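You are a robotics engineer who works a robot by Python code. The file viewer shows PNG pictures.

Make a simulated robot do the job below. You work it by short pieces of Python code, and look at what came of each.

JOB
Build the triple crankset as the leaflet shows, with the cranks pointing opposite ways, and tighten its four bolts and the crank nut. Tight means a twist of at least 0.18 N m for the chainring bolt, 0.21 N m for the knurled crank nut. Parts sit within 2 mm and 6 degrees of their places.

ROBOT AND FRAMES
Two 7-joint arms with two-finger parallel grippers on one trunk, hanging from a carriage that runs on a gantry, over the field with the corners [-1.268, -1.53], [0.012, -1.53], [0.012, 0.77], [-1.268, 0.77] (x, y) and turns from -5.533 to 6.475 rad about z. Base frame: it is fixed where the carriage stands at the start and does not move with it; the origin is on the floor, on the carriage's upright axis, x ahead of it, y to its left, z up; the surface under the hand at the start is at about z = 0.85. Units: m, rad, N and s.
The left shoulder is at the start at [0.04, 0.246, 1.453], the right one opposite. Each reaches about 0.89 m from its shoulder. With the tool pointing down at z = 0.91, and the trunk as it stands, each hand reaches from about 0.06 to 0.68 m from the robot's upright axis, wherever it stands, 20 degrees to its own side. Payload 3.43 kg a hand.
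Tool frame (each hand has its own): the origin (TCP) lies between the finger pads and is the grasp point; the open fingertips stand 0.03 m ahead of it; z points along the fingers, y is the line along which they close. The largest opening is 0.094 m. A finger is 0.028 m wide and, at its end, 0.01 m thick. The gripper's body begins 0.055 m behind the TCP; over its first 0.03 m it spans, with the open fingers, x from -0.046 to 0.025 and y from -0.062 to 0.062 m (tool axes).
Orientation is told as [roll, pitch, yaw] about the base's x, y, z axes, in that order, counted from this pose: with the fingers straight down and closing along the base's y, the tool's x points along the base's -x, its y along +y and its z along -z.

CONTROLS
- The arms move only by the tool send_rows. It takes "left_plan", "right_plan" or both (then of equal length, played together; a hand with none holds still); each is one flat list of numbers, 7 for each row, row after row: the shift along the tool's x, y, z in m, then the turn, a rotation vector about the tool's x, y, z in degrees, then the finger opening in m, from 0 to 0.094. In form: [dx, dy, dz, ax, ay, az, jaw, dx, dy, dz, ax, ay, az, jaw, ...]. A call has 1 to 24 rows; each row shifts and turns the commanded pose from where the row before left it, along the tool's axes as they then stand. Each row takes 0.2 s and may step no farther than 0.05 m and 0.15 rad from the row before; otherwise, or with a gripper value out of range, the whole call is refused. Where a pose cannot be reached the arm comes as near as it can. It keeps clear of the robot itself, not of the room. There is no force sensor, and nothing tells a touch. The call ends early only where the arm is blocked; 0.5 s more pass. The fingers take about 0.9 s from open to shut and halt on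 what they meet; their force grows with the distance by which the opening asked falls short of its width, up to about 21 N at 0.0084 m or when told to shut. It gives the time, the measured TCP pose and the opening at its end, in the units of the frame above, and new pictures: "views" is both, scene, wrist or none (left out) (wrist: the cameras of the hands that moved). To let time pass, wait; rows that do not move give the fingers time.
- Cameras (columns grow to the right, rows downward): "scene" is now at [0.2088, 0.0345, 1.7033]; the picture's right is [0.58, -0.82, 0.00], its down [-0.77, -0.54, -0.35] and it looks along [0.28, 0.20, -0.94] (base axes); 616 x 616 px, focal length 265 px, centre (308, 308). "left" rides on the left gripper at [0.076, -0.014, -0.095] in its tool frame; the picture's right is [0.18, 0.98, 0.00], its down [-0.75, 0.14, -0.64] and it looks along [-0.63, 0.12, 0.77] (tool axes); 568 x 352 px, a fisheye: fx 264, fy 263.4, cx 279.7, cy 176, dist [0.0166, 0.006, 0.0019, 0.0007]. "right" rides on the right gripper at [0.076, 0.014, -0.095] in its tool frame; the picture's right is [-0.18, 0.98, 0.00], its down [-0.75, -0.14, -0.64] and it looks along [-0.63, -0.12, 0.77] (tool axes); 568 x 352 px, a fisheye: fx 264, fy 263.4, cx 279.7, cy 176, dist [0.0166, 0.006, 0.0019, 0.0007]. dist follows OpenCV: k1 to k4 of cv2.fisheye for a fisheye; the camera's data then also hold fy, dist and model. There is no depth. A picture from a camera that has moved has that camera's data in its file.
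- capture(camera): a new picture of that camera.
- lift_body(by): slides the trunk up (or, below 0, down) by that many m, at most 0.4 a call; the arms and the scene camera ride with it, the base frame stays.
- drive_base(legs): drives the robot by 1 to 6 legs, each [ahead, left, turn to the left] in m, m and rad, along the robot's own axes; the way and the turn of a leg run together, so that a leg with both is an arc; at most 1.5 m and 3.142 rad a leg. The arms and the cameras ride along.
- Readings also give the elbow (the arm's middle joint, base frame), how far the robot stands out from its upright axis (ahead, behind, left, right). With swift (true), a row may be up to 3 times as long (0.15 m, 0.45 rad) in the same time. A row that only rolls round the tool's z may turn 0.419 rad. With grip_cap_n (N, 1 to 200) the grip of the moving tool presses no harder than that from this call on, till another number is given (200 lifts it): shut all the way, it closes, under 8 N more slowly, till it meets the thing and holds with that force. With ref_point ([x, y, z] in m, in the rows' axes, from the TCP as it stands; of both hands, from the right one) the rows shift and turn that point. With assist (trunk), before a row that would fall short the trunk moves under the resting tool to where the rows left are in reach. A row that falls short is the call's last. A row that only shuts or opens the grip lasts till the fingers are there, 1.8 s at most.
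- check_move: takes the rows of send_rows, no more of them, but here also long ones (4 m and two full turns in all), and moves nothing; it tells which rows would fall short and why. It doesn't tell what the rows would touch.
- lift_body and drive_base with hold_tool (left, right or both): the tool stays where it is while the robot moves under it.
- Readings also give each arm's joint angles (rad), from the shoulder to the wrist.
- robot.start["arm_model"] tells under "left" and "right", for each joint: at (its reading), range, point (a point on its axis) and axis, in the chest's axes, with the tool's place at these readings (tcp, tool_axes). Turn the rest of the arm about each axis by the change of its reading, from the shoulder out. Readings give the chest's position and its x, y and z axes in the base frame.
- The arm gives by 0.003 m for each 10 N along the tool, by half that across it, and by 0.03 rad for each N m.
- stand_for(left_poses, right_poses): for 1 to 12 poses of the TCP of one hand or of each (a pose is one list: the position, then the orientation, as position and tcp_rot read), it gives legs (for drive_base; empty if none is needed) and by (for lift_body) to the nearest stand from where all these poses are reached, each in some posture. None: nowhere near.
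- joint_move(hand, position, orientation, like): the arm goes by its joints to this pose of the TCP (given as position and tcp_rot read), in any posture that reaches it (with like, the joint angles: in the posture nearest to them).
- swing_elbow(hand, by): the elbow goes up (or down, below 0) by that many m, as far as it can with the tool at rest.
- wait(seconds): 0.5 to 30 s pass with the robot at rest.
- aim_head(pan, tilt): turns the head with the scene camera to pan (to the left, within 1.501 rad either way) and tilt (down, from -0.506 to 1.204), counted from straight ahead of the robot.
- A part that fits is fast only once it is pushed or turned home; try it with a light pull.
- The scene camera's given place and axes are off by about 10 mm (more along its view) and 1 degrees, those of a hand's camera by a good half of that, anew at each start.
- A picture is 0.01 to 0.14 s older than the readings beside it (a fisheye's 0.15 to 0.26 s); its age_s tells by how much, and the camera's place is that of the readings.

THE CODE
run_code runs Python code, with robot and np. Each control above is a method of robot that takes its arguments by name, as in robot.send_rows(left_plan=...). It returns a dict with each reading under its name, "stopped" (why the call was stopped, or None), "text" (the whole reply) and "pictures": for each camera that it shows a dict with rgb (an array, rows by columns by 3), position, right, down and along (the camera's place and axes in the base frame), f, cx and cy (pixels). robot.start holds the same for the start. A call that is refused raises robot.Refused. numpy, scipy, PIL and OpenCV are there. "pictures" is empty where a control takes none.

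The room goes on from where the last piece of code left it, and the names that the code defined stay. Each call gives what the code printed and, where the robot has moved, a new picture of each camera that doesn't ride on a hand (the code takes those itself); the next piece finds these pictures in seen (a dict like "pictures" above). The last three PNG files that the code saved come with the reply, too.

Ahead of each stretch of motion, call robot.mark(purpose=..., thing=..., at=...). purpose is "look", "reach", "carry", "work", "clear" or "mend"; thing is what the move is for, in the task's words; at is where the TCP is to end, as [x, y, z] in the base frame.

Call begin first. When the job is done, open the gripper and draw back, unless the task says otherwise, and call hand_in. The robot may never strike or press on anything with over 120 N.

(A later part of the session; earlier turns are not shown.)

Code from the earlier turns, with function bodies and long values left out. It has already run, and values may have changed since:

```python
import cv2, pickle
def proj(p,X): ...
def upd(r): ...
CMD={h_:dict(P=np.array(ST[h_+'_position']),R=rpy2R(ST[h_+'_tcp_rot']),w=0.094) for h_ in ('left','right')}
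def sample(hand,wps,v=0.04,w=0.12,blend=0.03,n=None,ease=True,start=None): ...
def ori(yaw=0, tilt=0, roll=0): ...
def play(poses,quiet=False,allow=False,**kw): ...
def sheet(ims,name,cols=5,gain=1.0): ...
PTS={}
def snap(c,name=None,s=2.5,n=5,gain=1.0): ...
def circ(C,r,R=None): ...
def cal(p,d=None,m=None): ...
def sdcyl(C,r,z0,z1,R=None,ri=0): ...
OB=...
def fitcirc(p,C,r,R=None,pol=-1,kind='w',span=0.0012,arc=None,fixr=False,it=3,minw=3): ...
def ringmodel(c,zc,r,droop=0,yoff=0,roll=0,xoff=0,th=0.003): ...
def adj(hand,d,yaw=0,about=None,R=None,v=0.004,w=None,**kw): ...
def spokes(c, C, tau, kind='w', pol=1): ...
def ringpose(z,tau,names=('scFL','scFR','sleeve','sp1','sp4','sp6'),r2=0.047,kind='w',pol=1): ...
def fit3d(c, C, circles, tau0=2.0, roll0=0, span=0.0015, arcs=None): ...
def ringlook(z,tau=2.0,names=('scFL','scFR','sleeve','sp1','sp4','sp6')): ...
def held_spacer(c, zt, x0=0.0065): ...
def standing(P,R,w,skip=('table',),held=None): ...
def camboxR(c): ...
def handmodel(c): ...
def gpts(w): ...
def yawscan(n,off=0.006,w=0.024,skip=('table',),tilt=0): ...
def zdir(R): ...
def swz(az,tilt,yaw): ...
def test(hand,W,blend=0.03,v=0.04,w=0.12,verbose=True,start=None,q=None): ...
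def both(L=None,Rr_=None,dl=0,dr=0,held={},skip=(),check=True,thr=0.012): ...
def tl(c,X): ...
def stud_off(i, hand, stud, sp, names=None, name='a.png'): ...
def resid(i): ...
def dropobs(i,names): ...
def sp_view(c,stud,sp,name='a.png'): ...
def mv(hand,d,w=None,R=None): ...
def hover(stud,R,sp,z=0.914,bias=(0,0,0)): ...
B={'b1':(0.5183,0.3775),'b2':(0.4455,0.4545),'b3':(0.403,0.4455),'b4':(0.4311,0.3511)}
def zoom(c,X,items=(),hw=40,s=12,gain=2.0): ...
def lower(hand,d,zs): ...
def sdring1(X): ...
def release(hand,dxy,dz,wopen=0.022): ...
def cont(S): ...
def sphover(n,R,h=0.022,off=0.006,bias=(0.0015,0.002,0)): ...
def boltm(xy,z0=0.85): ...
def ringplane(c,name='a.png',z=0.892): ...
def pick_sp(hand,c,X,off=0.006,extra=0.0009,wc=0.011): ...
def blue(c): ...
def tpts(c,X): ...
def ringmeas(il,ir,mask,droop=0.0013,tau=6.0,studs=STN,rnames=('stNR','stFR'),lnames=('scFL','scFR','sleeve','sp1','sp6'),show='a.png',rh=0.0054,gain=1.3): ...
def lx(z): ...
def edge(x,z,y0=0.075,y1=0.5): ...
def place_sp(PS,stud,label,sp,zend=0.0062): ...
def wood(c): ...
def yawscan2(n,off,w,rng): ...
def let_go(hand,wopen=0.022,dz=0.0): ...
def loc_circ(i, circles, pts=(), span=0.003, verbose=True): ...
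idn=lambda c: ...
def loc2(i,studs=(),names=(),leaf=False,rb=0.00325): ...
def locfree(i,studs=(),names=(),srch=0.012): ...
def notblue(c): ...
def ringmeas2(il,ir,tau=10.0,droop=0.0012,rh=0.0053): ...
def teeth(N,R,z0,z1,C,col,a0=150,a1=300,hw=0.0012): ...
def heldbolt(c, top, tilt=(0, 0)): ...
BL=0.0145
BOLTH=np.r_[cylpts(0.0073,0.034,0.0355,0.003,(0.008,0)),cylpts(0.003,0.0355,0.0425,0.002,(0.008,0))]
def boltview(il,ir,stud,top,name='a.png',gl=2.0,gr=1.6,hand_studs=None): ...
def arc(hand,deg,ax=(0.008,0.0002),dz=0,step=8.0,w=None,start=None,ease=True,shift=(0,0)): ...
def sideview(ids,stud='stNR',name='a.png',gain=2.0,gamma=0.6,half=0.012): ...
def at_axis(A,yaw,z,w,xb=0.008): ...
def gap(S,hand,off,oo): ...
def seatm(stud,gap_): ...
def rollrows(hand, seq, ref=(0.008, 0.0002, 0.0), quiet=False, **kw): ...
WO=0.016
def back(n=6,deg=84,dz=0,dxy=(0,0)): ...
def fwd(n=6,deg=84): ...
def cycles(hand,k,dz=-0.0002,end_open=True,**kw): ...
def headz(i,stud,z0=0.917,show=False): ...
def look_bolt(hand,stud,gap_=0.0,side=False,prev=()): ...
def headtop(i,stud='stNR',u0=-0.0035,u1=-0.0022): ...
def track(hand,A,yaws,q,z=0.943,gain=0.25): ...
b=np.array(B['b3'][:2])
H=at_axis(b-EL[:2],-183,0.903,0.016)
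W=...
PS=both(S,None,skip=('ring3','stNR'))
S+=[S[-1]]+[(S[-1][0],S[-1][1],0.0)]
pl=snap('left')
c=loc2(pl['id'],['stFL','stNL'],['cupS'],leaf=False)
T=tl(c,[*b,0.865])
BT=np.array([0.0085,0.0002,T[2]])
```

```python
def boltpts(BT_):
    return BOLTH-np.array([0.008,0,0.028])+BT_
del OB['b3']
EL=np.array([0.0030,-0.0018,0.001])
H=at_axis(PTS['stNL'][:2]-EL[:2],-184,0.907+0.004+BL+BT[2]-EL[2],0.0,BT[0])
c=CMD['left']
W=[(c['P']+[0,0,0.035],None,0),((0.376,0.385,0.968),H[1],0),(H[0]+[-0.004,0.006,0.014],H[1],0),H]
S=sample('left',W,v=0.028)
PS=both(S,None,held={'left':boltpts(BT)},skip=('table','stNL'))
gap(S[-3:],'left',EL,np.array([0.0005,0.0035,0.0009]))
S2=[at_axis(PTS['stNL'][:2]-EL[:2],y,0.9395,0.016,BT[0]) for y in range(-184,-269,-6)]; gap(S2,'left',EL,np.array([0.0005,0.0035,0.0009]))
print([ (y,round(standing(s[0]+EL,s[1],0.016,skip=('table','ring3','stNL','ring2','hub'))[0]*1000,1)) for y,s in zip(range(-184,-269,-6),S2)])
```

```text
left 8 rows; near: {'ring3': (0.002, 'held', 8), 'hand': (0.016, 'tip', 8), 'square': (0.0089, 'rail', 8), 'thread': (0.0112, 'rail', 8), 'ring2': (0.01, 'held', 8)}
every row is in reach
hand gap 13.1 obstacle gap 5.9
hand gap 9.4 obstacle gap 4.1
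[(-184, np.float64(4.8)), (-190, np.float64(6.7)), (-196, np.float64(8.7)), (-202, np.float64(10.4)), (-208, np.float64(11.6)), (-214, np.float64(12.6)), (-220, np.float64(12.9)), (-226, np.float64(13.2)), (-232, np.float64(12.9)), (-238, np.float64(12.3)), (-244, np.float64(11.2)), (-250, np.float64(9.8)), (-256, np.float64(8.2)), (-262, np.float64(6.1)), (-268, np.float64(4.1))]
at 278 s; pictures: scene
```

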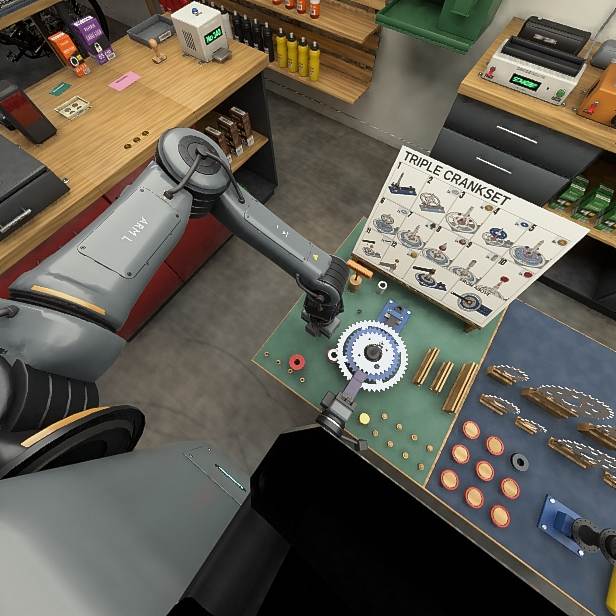

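```python
robot.mark(purpose='carry',thing='chainring bolt',at=[float(x) for x in H[0]])
play(PS)
upd(robot.wait(seconds=0.5))
pl=snap('left','l.png',gain=1.5); pr=snap('right')
c,d=boltview(pl['id'],pr['id'],'stNL',BT,hand_studs=['stFL','stFR'])
```

```text
left t 279.6 P [0.3831, 0.3133, 0.9527] w 0.009 err mm [ 4.  -0.1  3.4] deg [-0.06 -0.05  0.18] q [1.552, 0.106, -2.044, 1.73, -1.103, -0.093, -0.035] cz 1.3702
shot 152 left
shot 153 right
loc 152 2 rms 0.22 max 0.26 stFR d [-0.1  0.2 -1.   0.4  0.3 -0.1] true-cmd [ 3.6 -0.9  2.9] [-0.7  0.5  4.5]
{'stFL': [0.17, -0.02], 'stFR': [-0.26, -0.01]}
stud - bolt tip mm [-0.59 -0.96 -5.9 ]
loc 153 22 rms 0.13 max 0.21 L41 d [-1.3  0.2 -1.2 -0.7 -0.4  0.2] true-cmd [0.1 3.8 1.2] [ 3.5 -0.   0.3]
{}
at 280 s; pictures: scene, l.png, a.png
```

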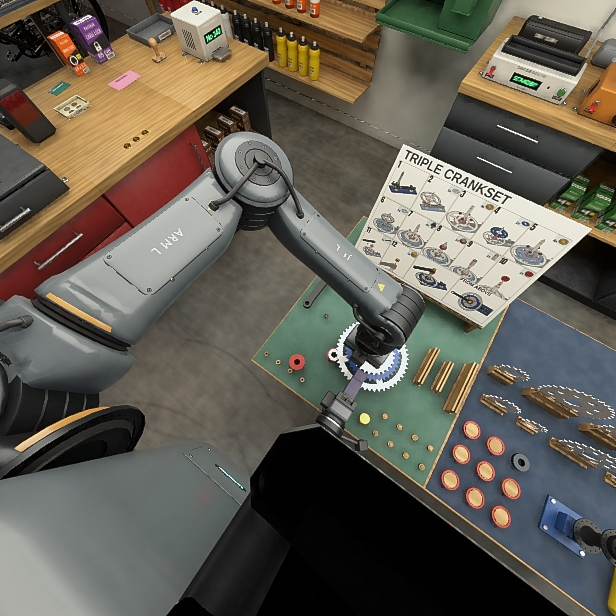

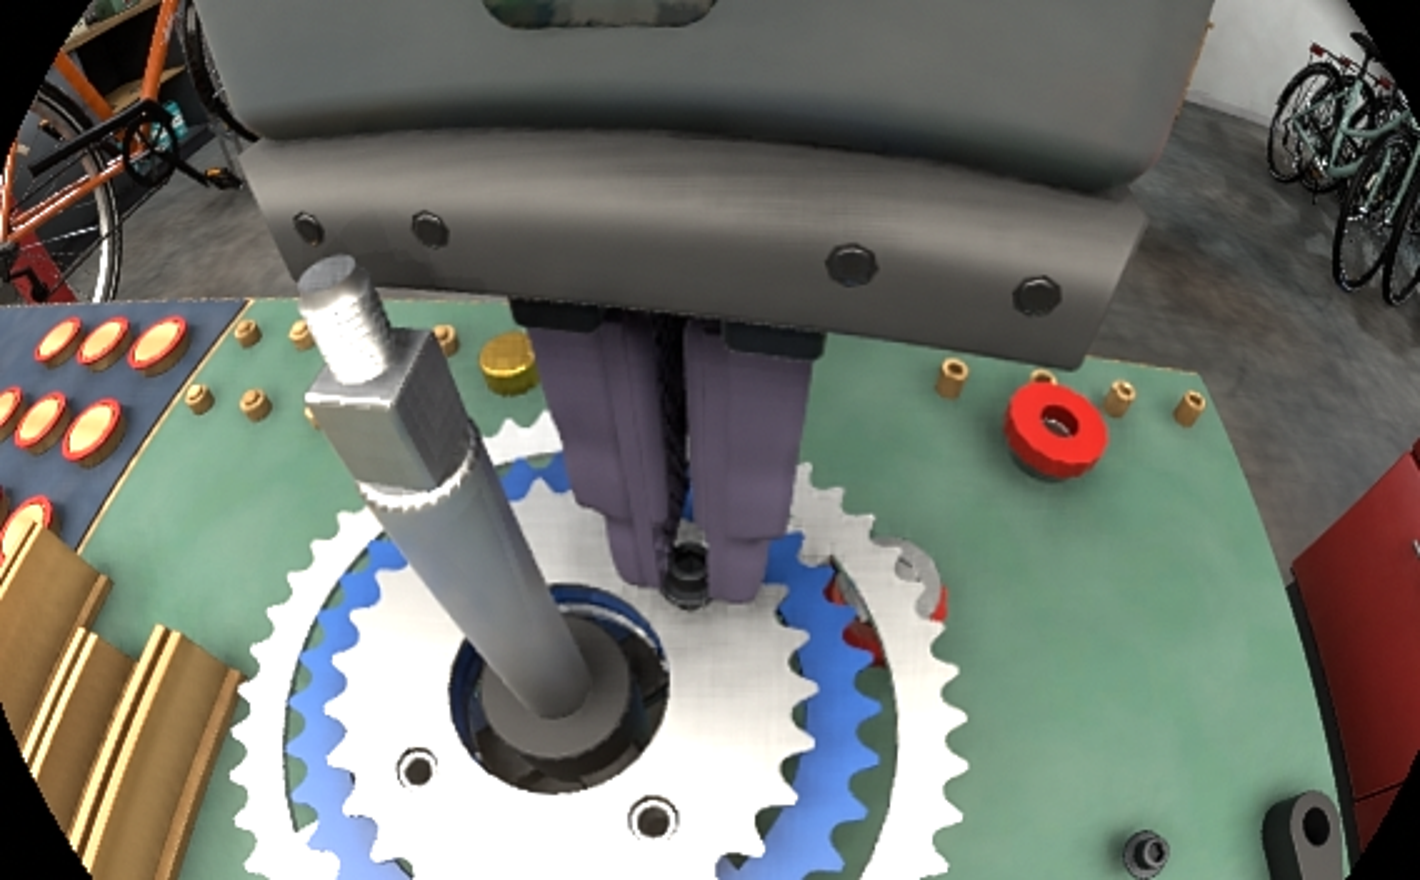

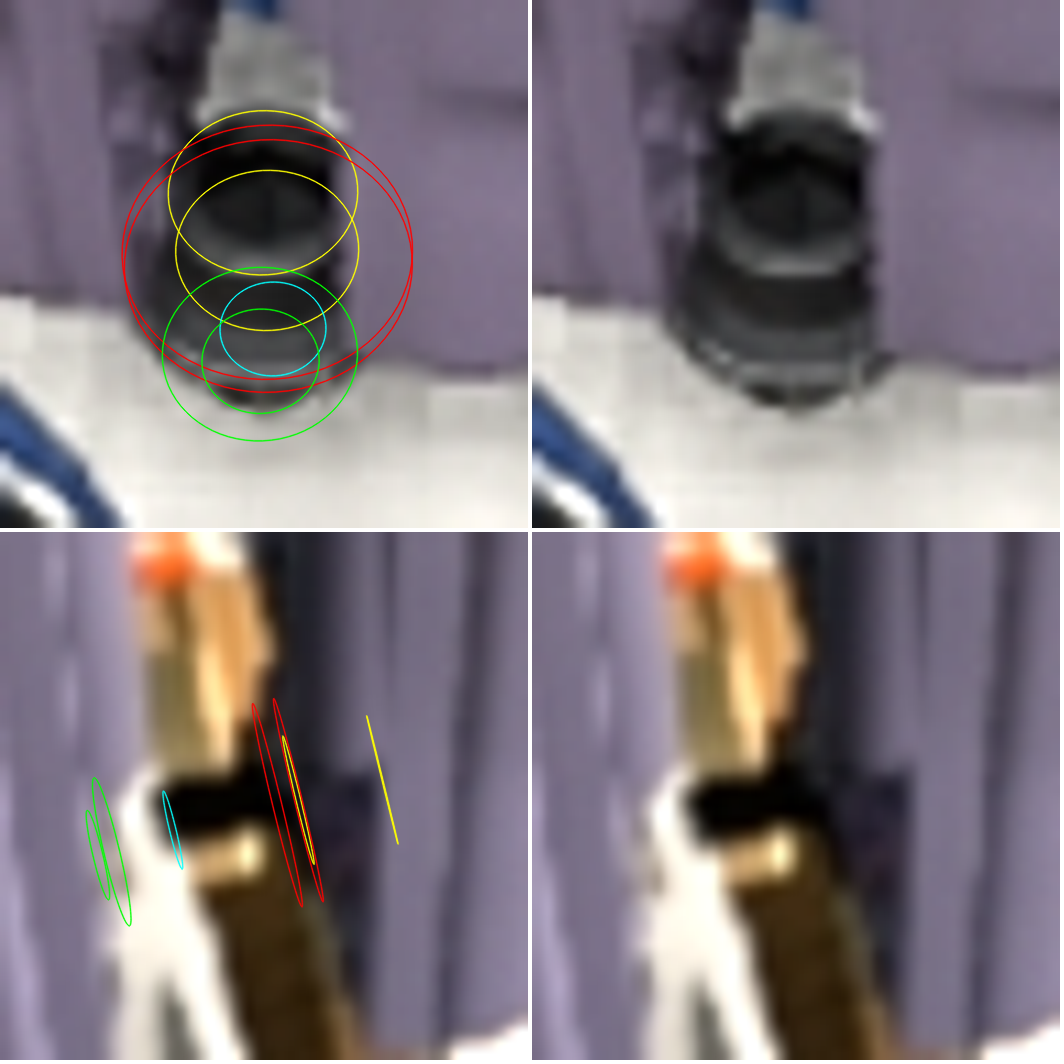

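```python
def sideview2(i,C,items=(),gain=1.3,gamma=0.6,half=0.014,res=0.00005):
    c=cal(i); C=np.array(C); v=C-c['position']; v[2]=0; v/=np.linalg.norm(v); e1=np.cross(v,[0,0,1.])
    t=np.arange(-half,half+1e-9,res); U,V=np.meshgrid(t,t); P=C+U.reshape(-1,1)*e1-V.reshape(-1,1)*np.array([0,0,1.])
    uv=proj(c,P).astype(np.float32); im=cv2.remap(c['rgb'],uv[:,0].reshape(U.shape),uv[:,1].reshape(U.shape),cv2.INTER_CUBIC)
    im=(255*np.clip(im/255.*gain,0,1)**gamma).astype(np.uint8)
    for X,col in items:
        r=X-c['position']; Y=c['position']+r*(((C-c['position'])@v)/(r@v))[:,None]; q=np.c_[((Y-C)@e1+half)/res,(half-(Y-C)[:,2])/res]
        cv2.polylines(im,[np.round(q*16).astype(np.int32)],False,col,1,cv2.LINE_AA,4)
    for z in np.arange(np.ceil((C[2]-half)*1000),(C[2]+half)*1000):
        y=int(round((C[2]+half-z/1000)/res)); L=30 if z%4==0 else 12; cv2.line(im,(0,y),(L,y),(255,0,0),1)
        if L==30: cv2.putText(im,'%d'%z,(32,y+4),0,0.4,(255,0,0),1)
    return im
C=np.r_[PTS['stNL'][:2],0.917]; it=heldbolt(c,BT)+[(circ(PTS['stNL']+[0,0,0.001],0.0053),(0,255,0))]
sheet([sideview2(153,C,it),sideview2(153,C,gain=2.5)],'a.png',2)
```

```text
at 280 s; pictures: a.png
```

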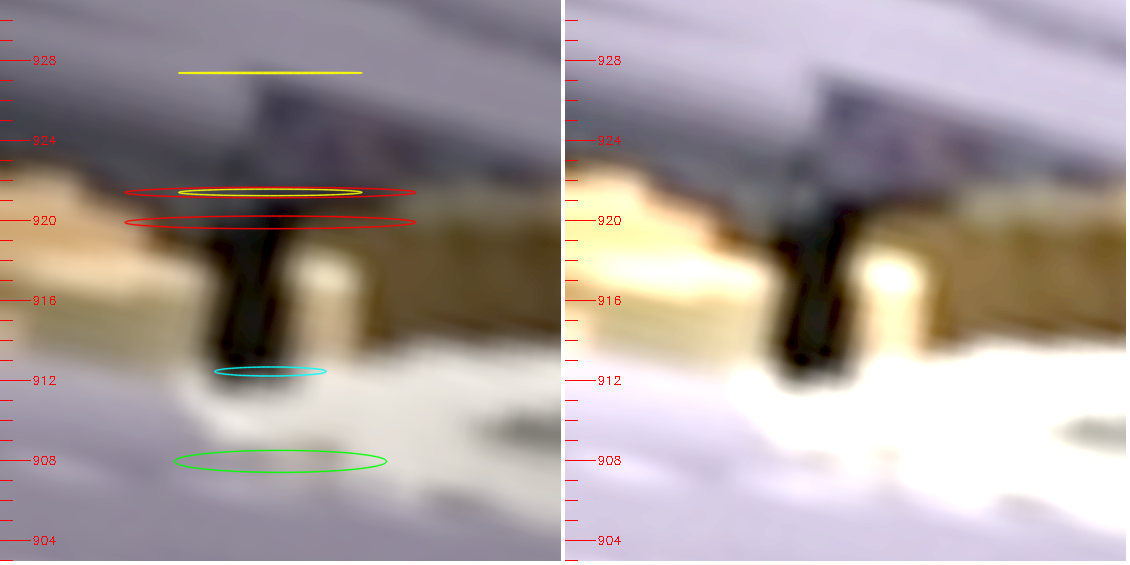

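```python
play({'left':lower('left',(-0.0001,-0.0007),(-0.002,-0.003))})
upd(robot.wait(seconds=0.5))
pl=snap('left'); pr=snap('right')
c,d=boltview(pl['id'],pr['id'],'stNL',BT,hand_studs=['stFL','stFR'],name='b.png')
it=heldbolt(c,BT)+[(circ(PTS['stNL']+[0,0,0.001],0.0053),(0,255,0))]
sheet([sideview2(pr['id'],C,it),sideview2(pr['id'],C,gain=1.0,gamma=1.0)],'a.png',2)
```

```text
left t 280.8 P [0.382, 0.312, 0.9475] w 0.009 err mm [ 3.  -0.7  1.2] deg [-0.05  0.06  0.18] q [1.543, 0.099, -2.047, 1.717, -1.1, -0.096, -0.038] cz 1.3702
shot 154 left
shot 155 right
loc 154 2 rms 0.11 max 0.12 stFL d [ 0.4 -0.4 -0.4  0.   0.1 -0.4] true-cmd [ 3.3 -1.6  1.3] [-0.4  0.4  3.6]
{'stFL': [0.11, -0.06], 'stFR': [-0.1, 0.03]}
stud - bolt tip mm [-0.21  0.53 -1.33]
loc 155 22 rms 0.13 max 0.21 L41 d [-1.4  0.2 -1.3 -0.7 -0.4  0.2] true-cmd [0.1 3.8 1.2] [ 3.6 -0.   0.3]
{}
at 281 s; pictures: scene, b.png, a.png
```

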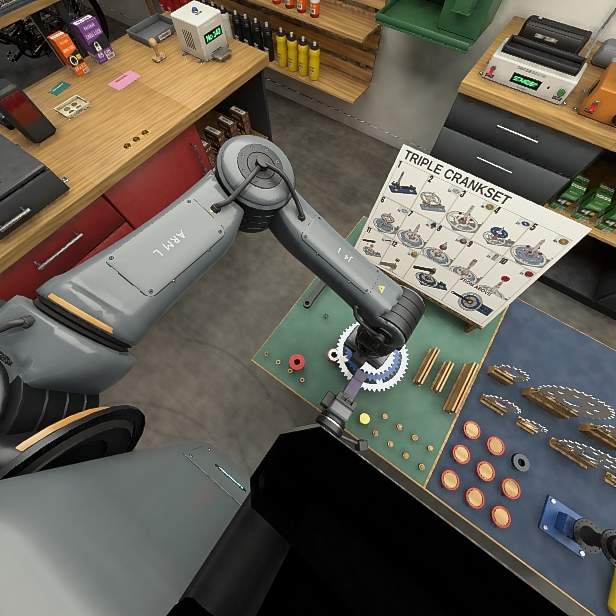

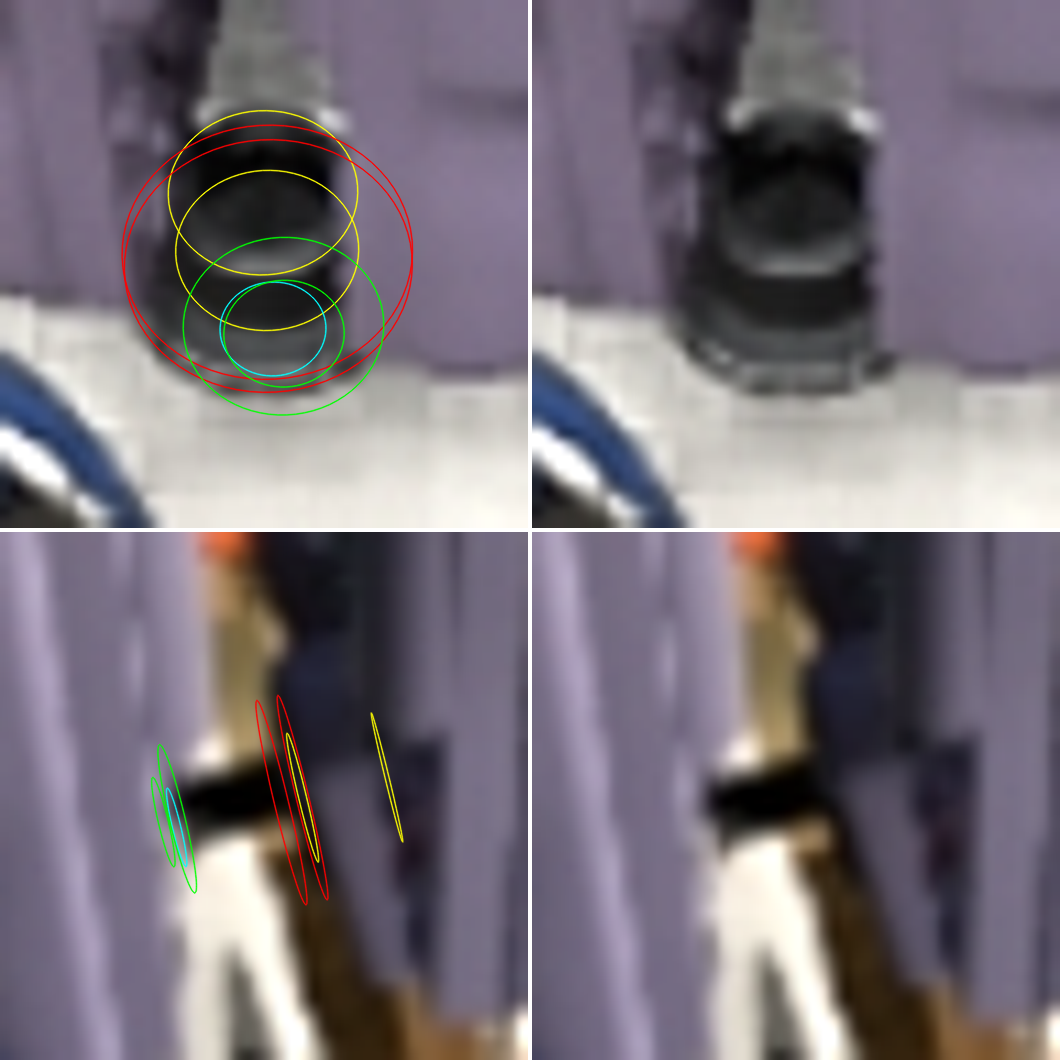

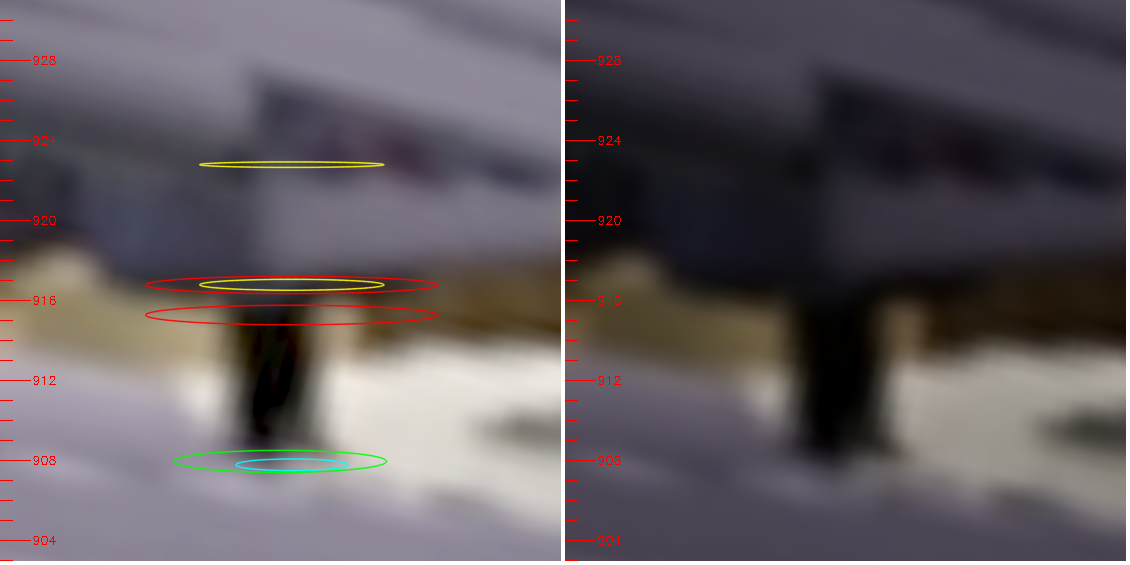

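```python
play({'left':lower('left',(0.0,0.0003),(-0.002,-0.004,-0.0053))})
upd(robot.wait(seconds=0.5))
pl=snap('left'); pr=snap('right')
c,d=boltview(pl['id'],pr['id'],'stNL',BT,hand_studs=['stFL','stFR'],name='b.png')
it=heldbolt(c,BT)+[(circ(PTS['stNL']+[0,0,0.001],0.0053),(0,255,0))]
sheet([sideview2(pr['id'],C,it),sideview2(pr['id'],C,gain=1.0,gamma=1.0)],'a.png',2)
```

```text
left t 282.2 P [0.3815, 0.3118, 0.9433] w 0.009 err mm [ 2.5 -1.2  2.3] deg [-0.06 -0.05  0.18] q [1.534, 0.098, -2.053, 1.712, -1.094, -0.103, -0.042] cz 1.3703
shot 156 left
shot 157 right
loc 156 2 rms 0.14 max 0.16 stFL d [ 0.4 -0.6 -0.5  0.   0.1 -0.5] true-cmd [ 2.8 -1.4  2.5] [-0.5 -0.4  4.7]
{'stFL': [0.14, -0.07], 'stFR': [-0.12, 0.04]}
stud - bolt tip mm [ 0.23 -0.07  2.73]
loc 157 22 rms 0.13 max 0.20 L30 d [-1.4  0.3 -1.2 -0.1 -0.4  0.5] true-cmd [0.2 3.9 1.2] [ 3.2 -0.   0.1]
{}
at 283 s; pictures: scene, b.png, a.png
```

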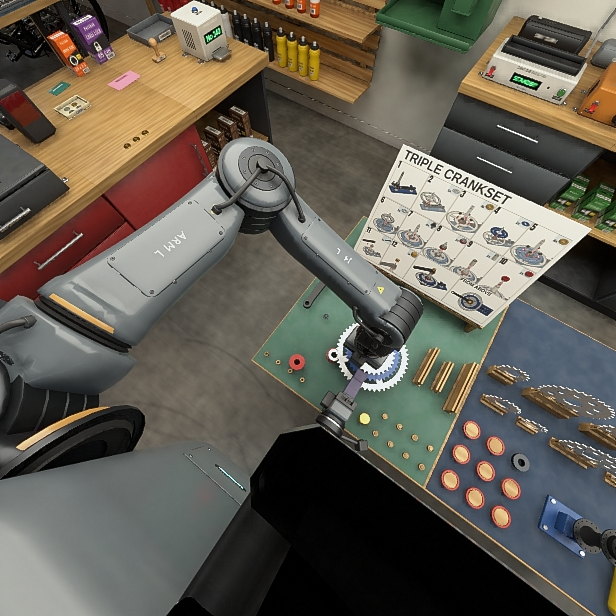

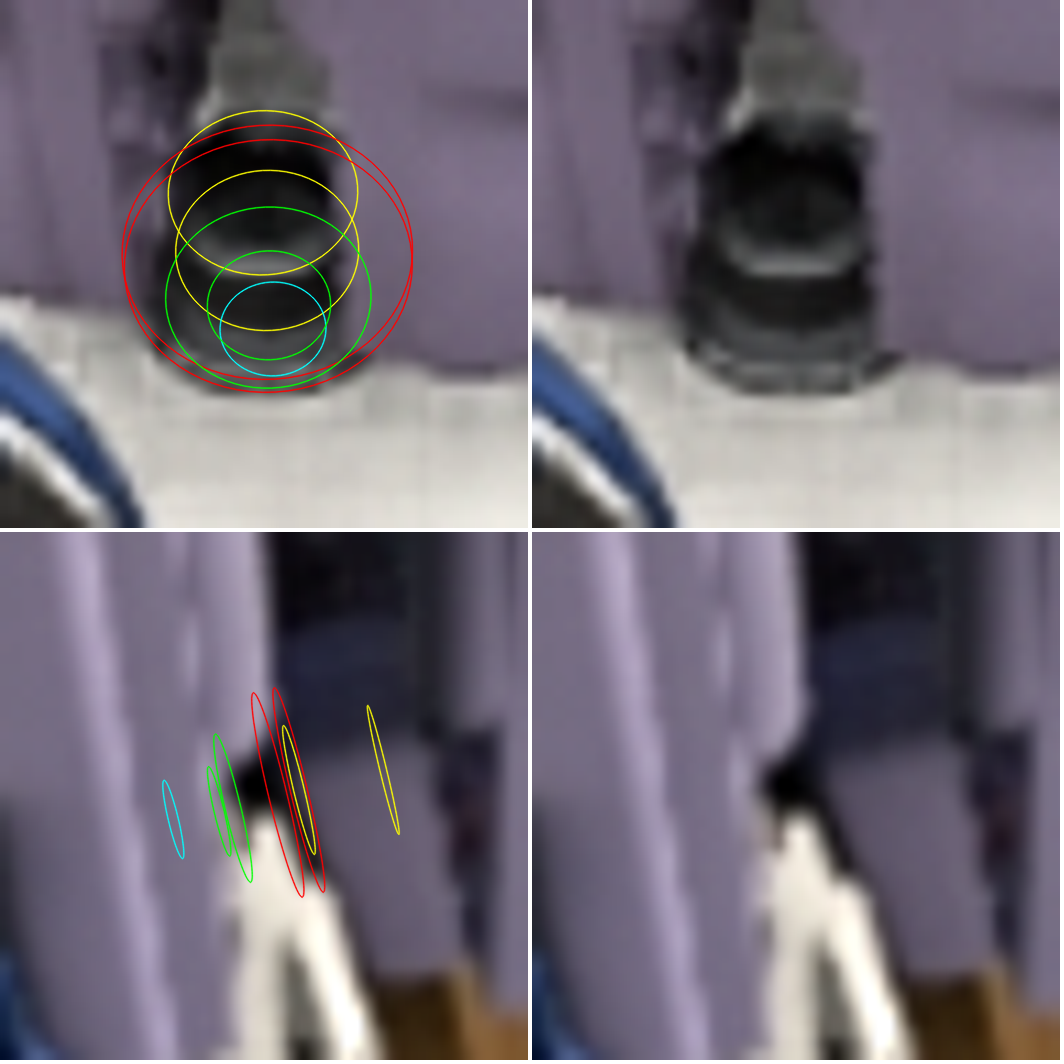

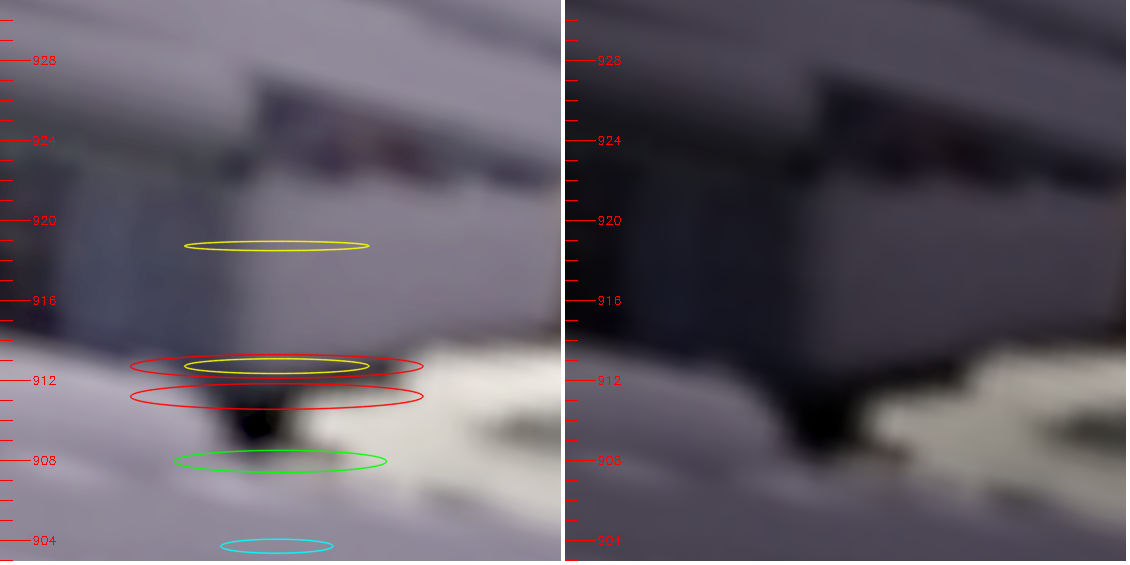

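```python
REF=(0.0085,0.0002,0.0)
robot.mark(purpose='work',thing='chainring bolt',at=[0.3905,0.319,0.941])
rollrows('left',[(7,0),(12,0),(13,0),(13,0),(13,0),(13,0),(12,0)],REF)
def back(n=7,deg=84,dz=0,dxy=(0,0)): return [(0,WO)]+[(-deg/n,WO,(dxy[0]/n,dxy[1]/n,dz/n)) for k in range(n)]
def fwd(n=7,deg=84): return [(0,0.0)]+[(deg/n,0.0)]*n
rollrows('left',back(dz=0.0019),REF)
print(CMD['left']['P'])
i=look_bolt('left','stNL',prev=[156,136])
```

```text
left t 284.5 P [0.3899, 0.3197, 0.9445] w 0.009 err mm [ 2.7 -1.   3.5] deg [ 0.05  0.17 -0.01] q [1.698, 0.01, -2.272, 1.735, -0.86, 0.023, -1.408] cz 1.3724
left t 287.1 P [0.3832, 0.3132, 0.9446] w 0.016 err mm [4.2 0.4 1.7] deg [-0.11  0.01  0.22] q [1.52, 0.105, -2.044, 1.702, -1.101, -0.108, -0.04] cz 1.3751
[0.379  0.3128 0.9429]
shot 158 left
loc 158 2 rms 0.05 max 0.06 stFL d [-0.1 -0.6 -0.1 -0.1  0.1 -0.4] true-cmd [ 3.8 -0.6  1.9] [-1.4  1.1  1.5]
{'stFL': [0.06, -0.01], 'stFR': [-0.04, 0.02]}
stud in tool [ 7.9  1.  37.8]
at 288 s; pictures: scene, b.png
```

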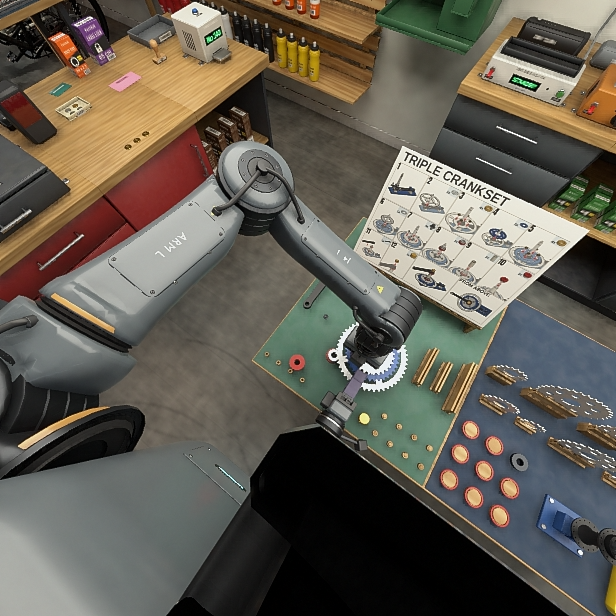

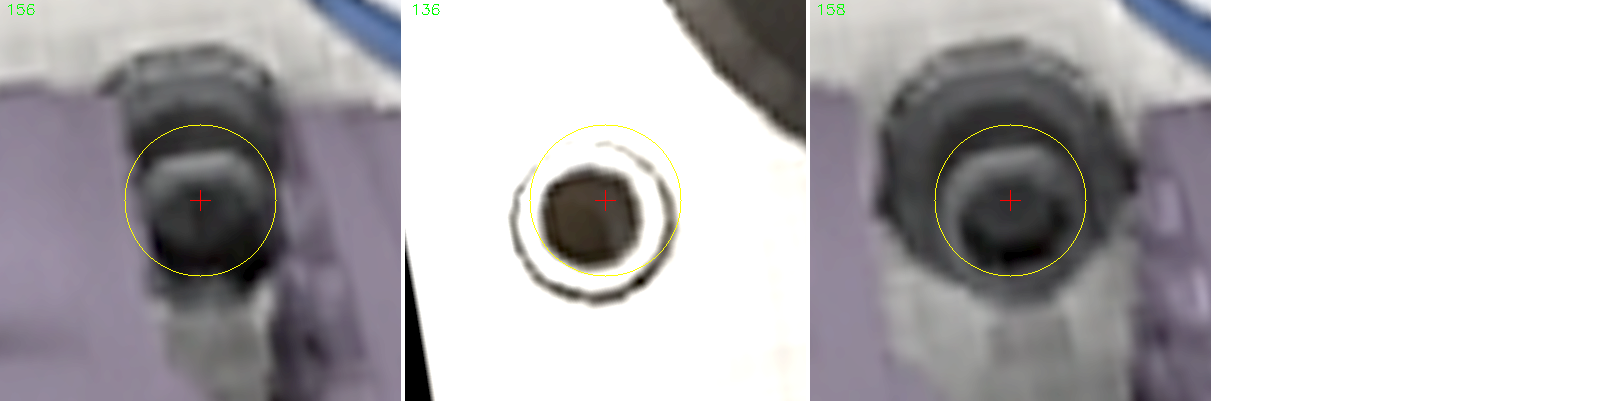

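```python
def run_down(hand,k,ref,dz=-0.00022,first=None,deg=84,n=7):
    for j in range(k):
        if j==0 and first is not None: seq=[(0,WO,first)]+fwd(n,deg)
        else: seq=back(n,deg,dz)+fwd(n,deg)
        rollrows(hand,seq,ref)
run_down('left',6,REF,first=(-0.0003,-0.0005,-0.0014))
i=look_bolt('left','stNL',prev=[158])
```

```text
left t 290.0 P [0.3897, 0.32, 0.9445] w 0.0088 err mm [ 2.8 -0.2  3. ] deg [0.15 0.41 0.16] q [1.696, 0.009, -2.271, 1.73, -0.866, 0.03, -1.407] cz 1.3725
left t 295.1 P [0.3893, 0.319, 0.9425] w 0.0091 err mm [ 2.4 -1.2  1.3] deg [ 0.22  0.13 -0.01] q [1.693, 0.005, -2.271, 1.726, -0.867, 0.023, -1.405] cz 1.3729
left t 300.4 P [0.3888, 0.3204, 0.9467] w 0.0078 err mm [1.9 0.2 5.7] deg [0.22 0.13 0.28] q [1.707, -0.002, -2.285, 1.733, -0.852, 0.033, -1.393] cz 1.3735
left t 305.3 P [0.3903, 0.3193, 0.9451] w 0.0079 err mm [ 3.4 -0.9  4.3] deg [-0.08  0.45 -0.01] q [1.695, 0.012, -2.265, 1.728, -0.866, 0.028, -1.414] cz 1.3734
left t 310.3 P [0.3897, 0.3194, 0.9447] w 0.0088 err mm [ 2.8 -0.8  4.1] deg [ 0.52 -0.09  0.05] q [1.693, 0.005, -2.264, 1.728, -0.878, 0.023, -1.403] cz 1.373
left t 315.6 P [0.3897, 0.3198, 0.9445] w 0.008 err mm [ 2.8 -0.4  4.1] deg [ 0.34  0.13 -0.12] q [1.691, 0.012, -2.262, 1.73, -0.878, 0.019, -1.412] cz 1.3732
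shot 159 left
loc 159 2 rms 0.23 max 0.24 stFL d [ 0.5  0.3 -0.8 -0.1  0.1  0.6] true-cmd [ 3.2 -0.4  3.4] [ 6.   1.1 -1.2]
{'stFL': [0.12, -0.21], 'stFR': [-0.13, 0.17]}
stud in tool [ 9.3 -0.  36.7]
at 316 s; pictures: scene, b.png
```

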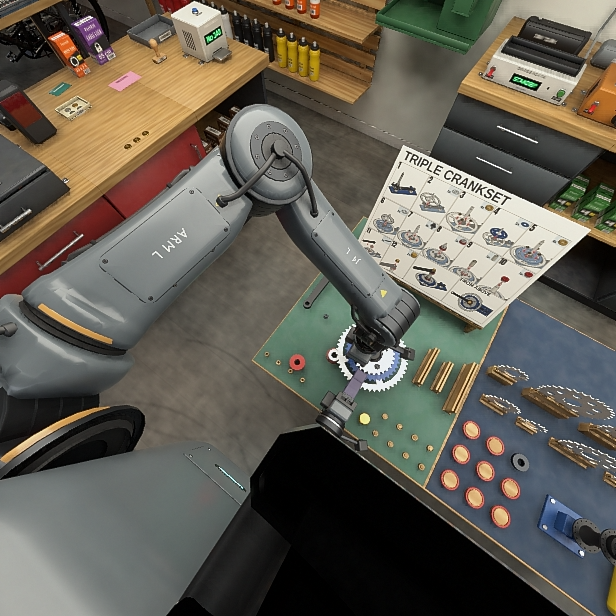

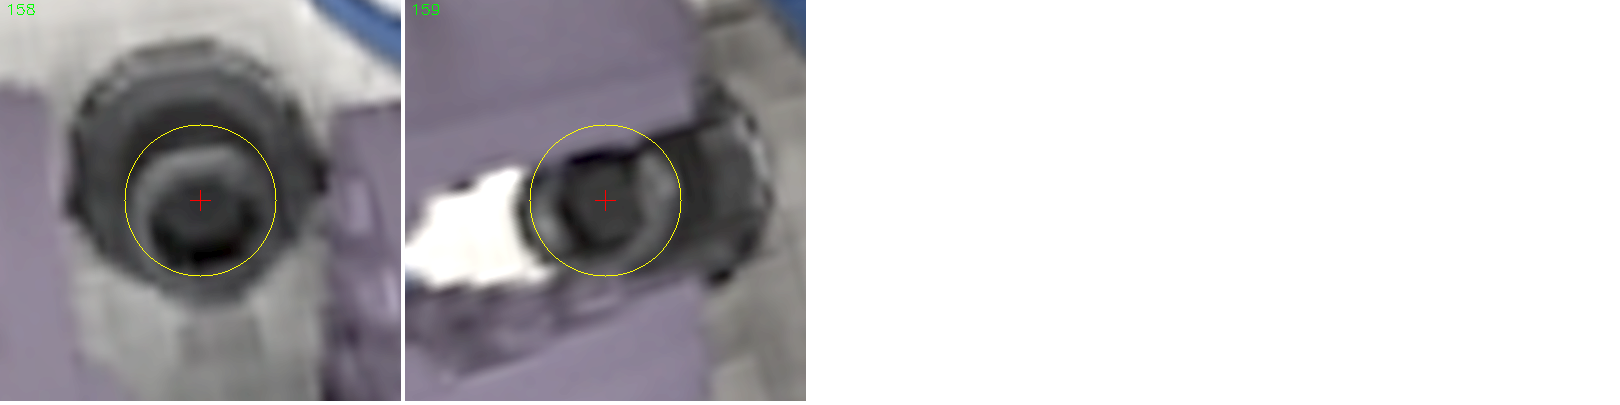

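```python
run_down('left',1,REF,dz=-0.001)
run_down('left',5,REF,dz=-0.0002)
i=look_bolt('left','stNL',prev=[159])
pr=snap('right'); c2=loc2(pr['id'],[],[],leaf=True)
sheet([sideview2(pr['id'],np.r_[PTS[s][:2],0.914],seatm(s,0),gain=1.3) for s in ('stNL','stNR')]+[sideview2(pr['id'],np.r_[PTS[s][:2],0.914],gain=1.3) for s in ('stNL','stNR')],'a.png',2)
```

```text
left t 321.0 P [0.3894, 0.3191, 0.9438] w 0.0088 err mm [ 2.5 -1.1  4.4] deg [0.57 0.14 0.05] q [1.689, 0.007, -2.264, 1.723, -0.878, 0.026, -1.412] cz 1.3737
left t 325.6 P [0.3892, 0.3188, 0.9438] w 0.0079 err mm [ 2.3 -1.4  4.6] deg [0.34 0.02 0.22] q [1.679, 0.012, -2.257, 1.723, -0.885, 0.01, -1.414] cz 1.3758
left t 331.0 P [0.3893, 0.3186, 0.9435] w 0.0079 err mm [ 2.4 -1.6  4.5] deg [-0.18  0.16  0.28] q [1.693, 0.014, -2.269, 1.731, -0.864, 0.021, -1.407] cz 1.3736
left t 336.3 P [0.3891, 0.3191, 0.9434] w 0.0085 err mm [ 2.2 -1.1  4.6] deg [0.11 0.06 0.16] q [1.698, 0.016, -2.26, 1.738, -0.874, 0.021, -1.403] cz 1.369
left t 341.2 P [0.3892, 0.3196, 0.9441] w 0.0077 err mm [ 2.3 -0.6  5.5] deg [0.39 0.19 0.11] q [1.695, 0.005, -2.271, 1.728, -0.869, 0.026, -1.405] cz 1.373
left t 346.0 P [0.39, 0.3204, 0.9428] w 0.0077 err mm [3.1 0.2 4.4] deg [ 0.46 -0.09  0.33] q [1.688, 0.007, -2.264, 1.728, -0.878, 0.016, -1.403] cz 1.3734
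shot 160 left
loc 160 2 rms 0.09 max 0.12 stFL d [-0.1 -0.6 -0.7 -0.1  0.2 -0.1] true-cmd [ 3.1 -1.3  4.3] [ 7.9 -2.5  3.5]
{'stFL': [0.05, -0.11], 'stFR': [-0.02, 0.04]}
stud in tool [ 8.4  0.  35.6]
shot 161 right
loc 161 23 rms 0.10 max 0.18 L30 d [-1.2  0.9 -0.8  0.2 -0.4  1.6] true-cmd [-0.1  4.   1.3] [ 3.3 -0.1  0.6]
{}
at 347 s; pictures: scene, b.png, a.png
```

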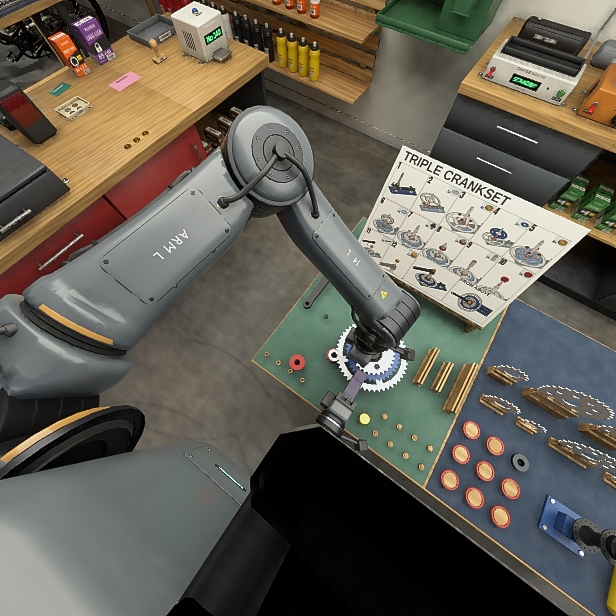

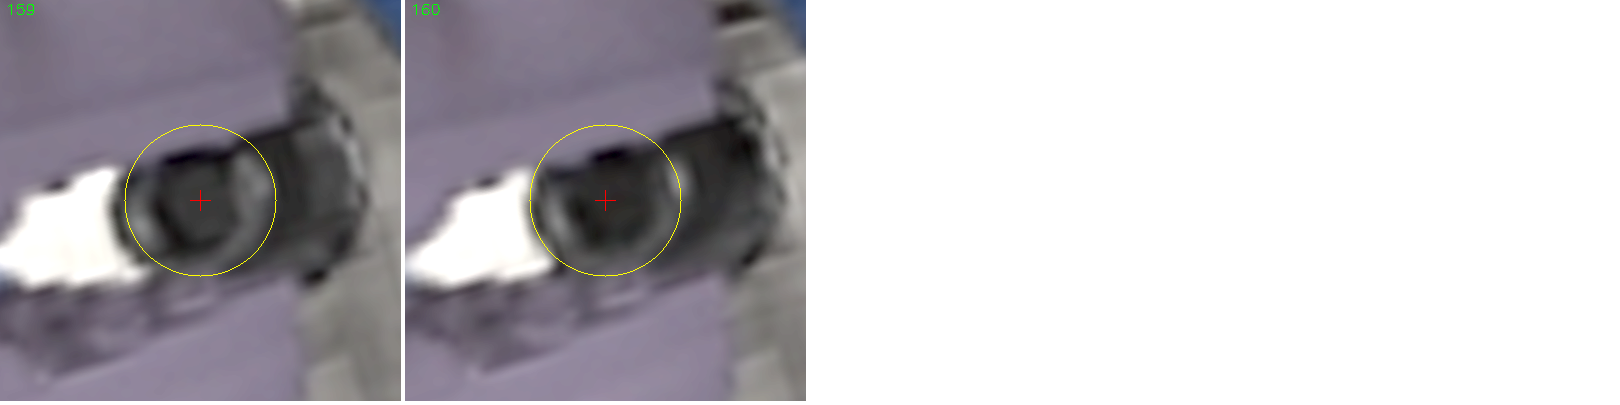

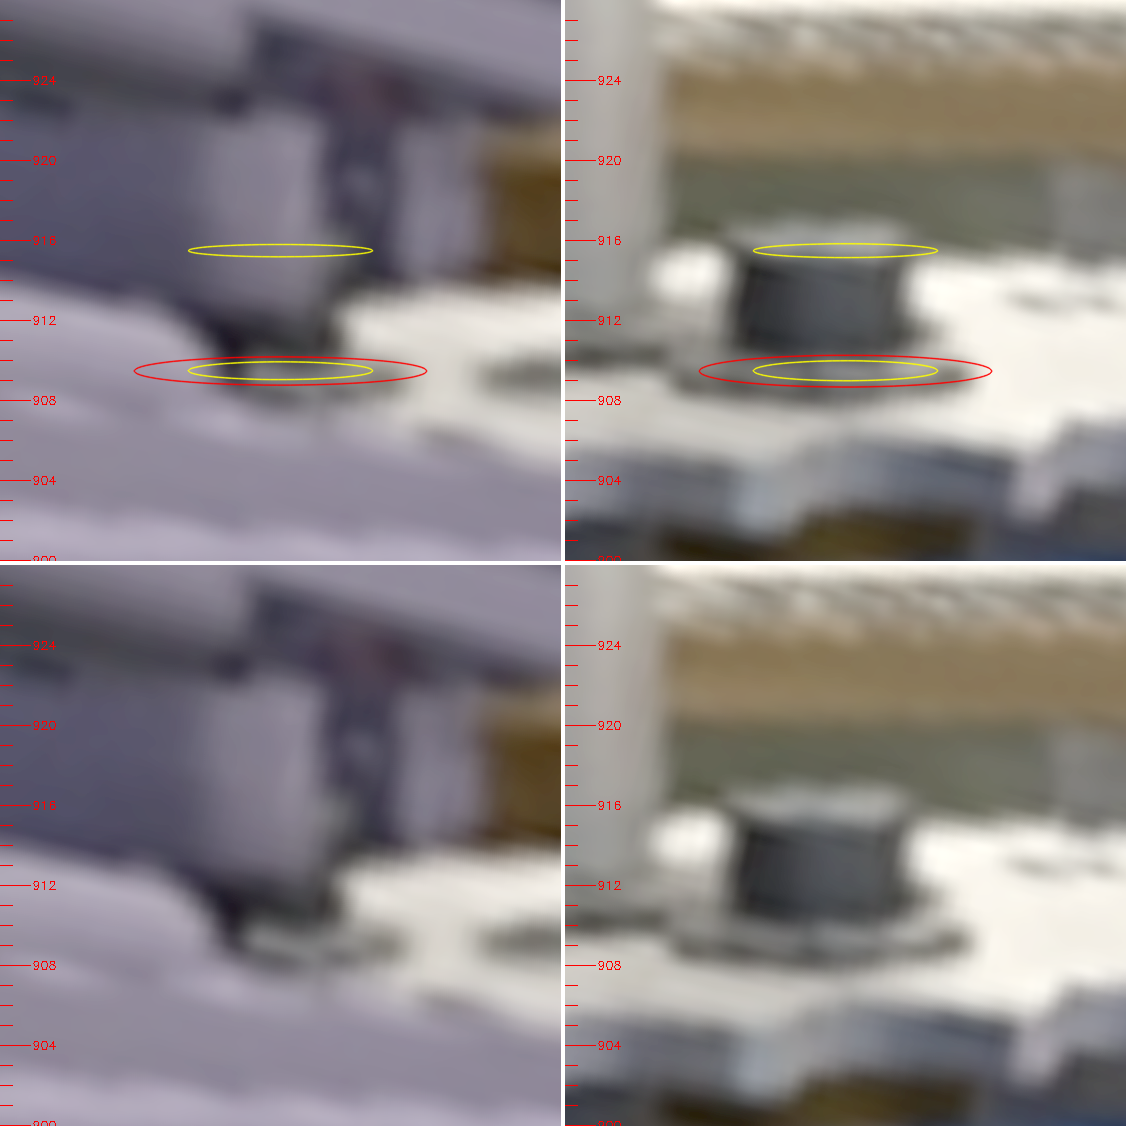

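```python
DONEB=['stNR','stNL']
c=CMD['left']; b=np.array(B['b2']); EL=np.array([0.0030,-0.0018,0.002])
H=at_axis(b-EL[:2],-272,0.8995,0.016,0.0085)
S=[(c['P'],c['R'],0.016),(c['P']+[0,0,0.009],c['R'],0.016)]
W=[(c['P']+[0,0.008,0.03],None,0.016),((0.42,0.415,0.968),H[1],0.016),(H[0]+[-0.002,-0.003,0.035],H[1],0.016),H]
S+=sample('left',W,v=0.03,start=cont(S))
PS=both(S,None,skip=('ring3','stNL','ring2'))
OB['bNL']=sdcyl(PTS['stNL'],0.0047,0.908,0.916)
```

```text
left 10 rows; near: {'spindle': (0.0045, 'rail', 1), 'hub': (0.0077, 'tip', 1), 'thread': (0.0079, 'housing', 1), 'square': (0.0066, 'rail', 1), 'hand': (0.0168, 'finger', 1), 'b2': (0.0045, 'tip', 10)}
every row is in reach
at 347 s; pictures: scene
```

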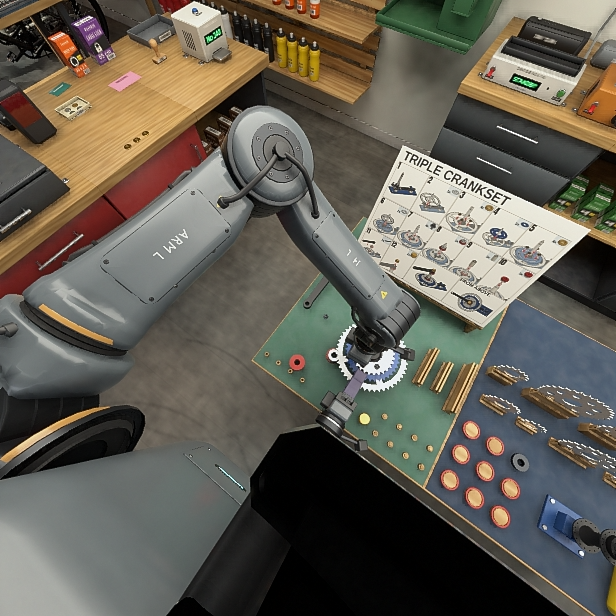

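```python
robot.mark(purpose='reach',thing='chainring bolt',at=[float(x) for x in H[0]])
play(PS)
upd(robot.wait(seconds=0.5))
pl=snap('left','l.png',gain=1.3)
c=loc2(pl['id'],[],['kh'],leaf=False)
def fitbolt(c,b,z=0.859):
    f=fitcirc(c,[*b,z],0.0075,None,1,'w',0.0015); print('flange',np.round((f[0][:2]-b)*1000,2),'r',round(f[1]*1000,2),'rms',round(f[2]*1000,2)); return f[0][:2]
bb=fitbolt(c,b)
sheet([zoom(c,[*b,0.86],boltm(bb),60,11,1.8),zoom(c,[*b,0.86],[],60,11,1.8)],'a.png',2)
print(np.round(tl(c,[*bb,0.865])*1000,1)); _=fitbolt(cal(150),b); _=fitbolt(cal(149),b)
```

```text
left t 350.0 P [0.4468, 0.4624, 0.9076] w 0.0158 err mm [ 2.7 -1.3  8.1] deg [-0.05  0.17  0.12] q [1.529, 0.422, -2.182, 1.651, -0.948, -0.084, -1.965] cz 1.3738
shot 162 left
loc 162 1 rms 0.08 max 0.08 kh d [-0.2  0.  -0.2  0.   0.2 -0. ] true-cmd [ 2.8 -1.7  8. ] [0.2 2.5 2.2]
{'kh': [0.08, -0.02]}
flange [-0.72 -0.26] r 7.3 rms 0.19
[ 8.9  0.6 42.5]
flange [-0.5 -0.4] r 7.95 rms 0.06
flange [-0.41  0.33] r 7.97 rms 0.07
at 351 s; pictures: scene, l.png, a.png
```

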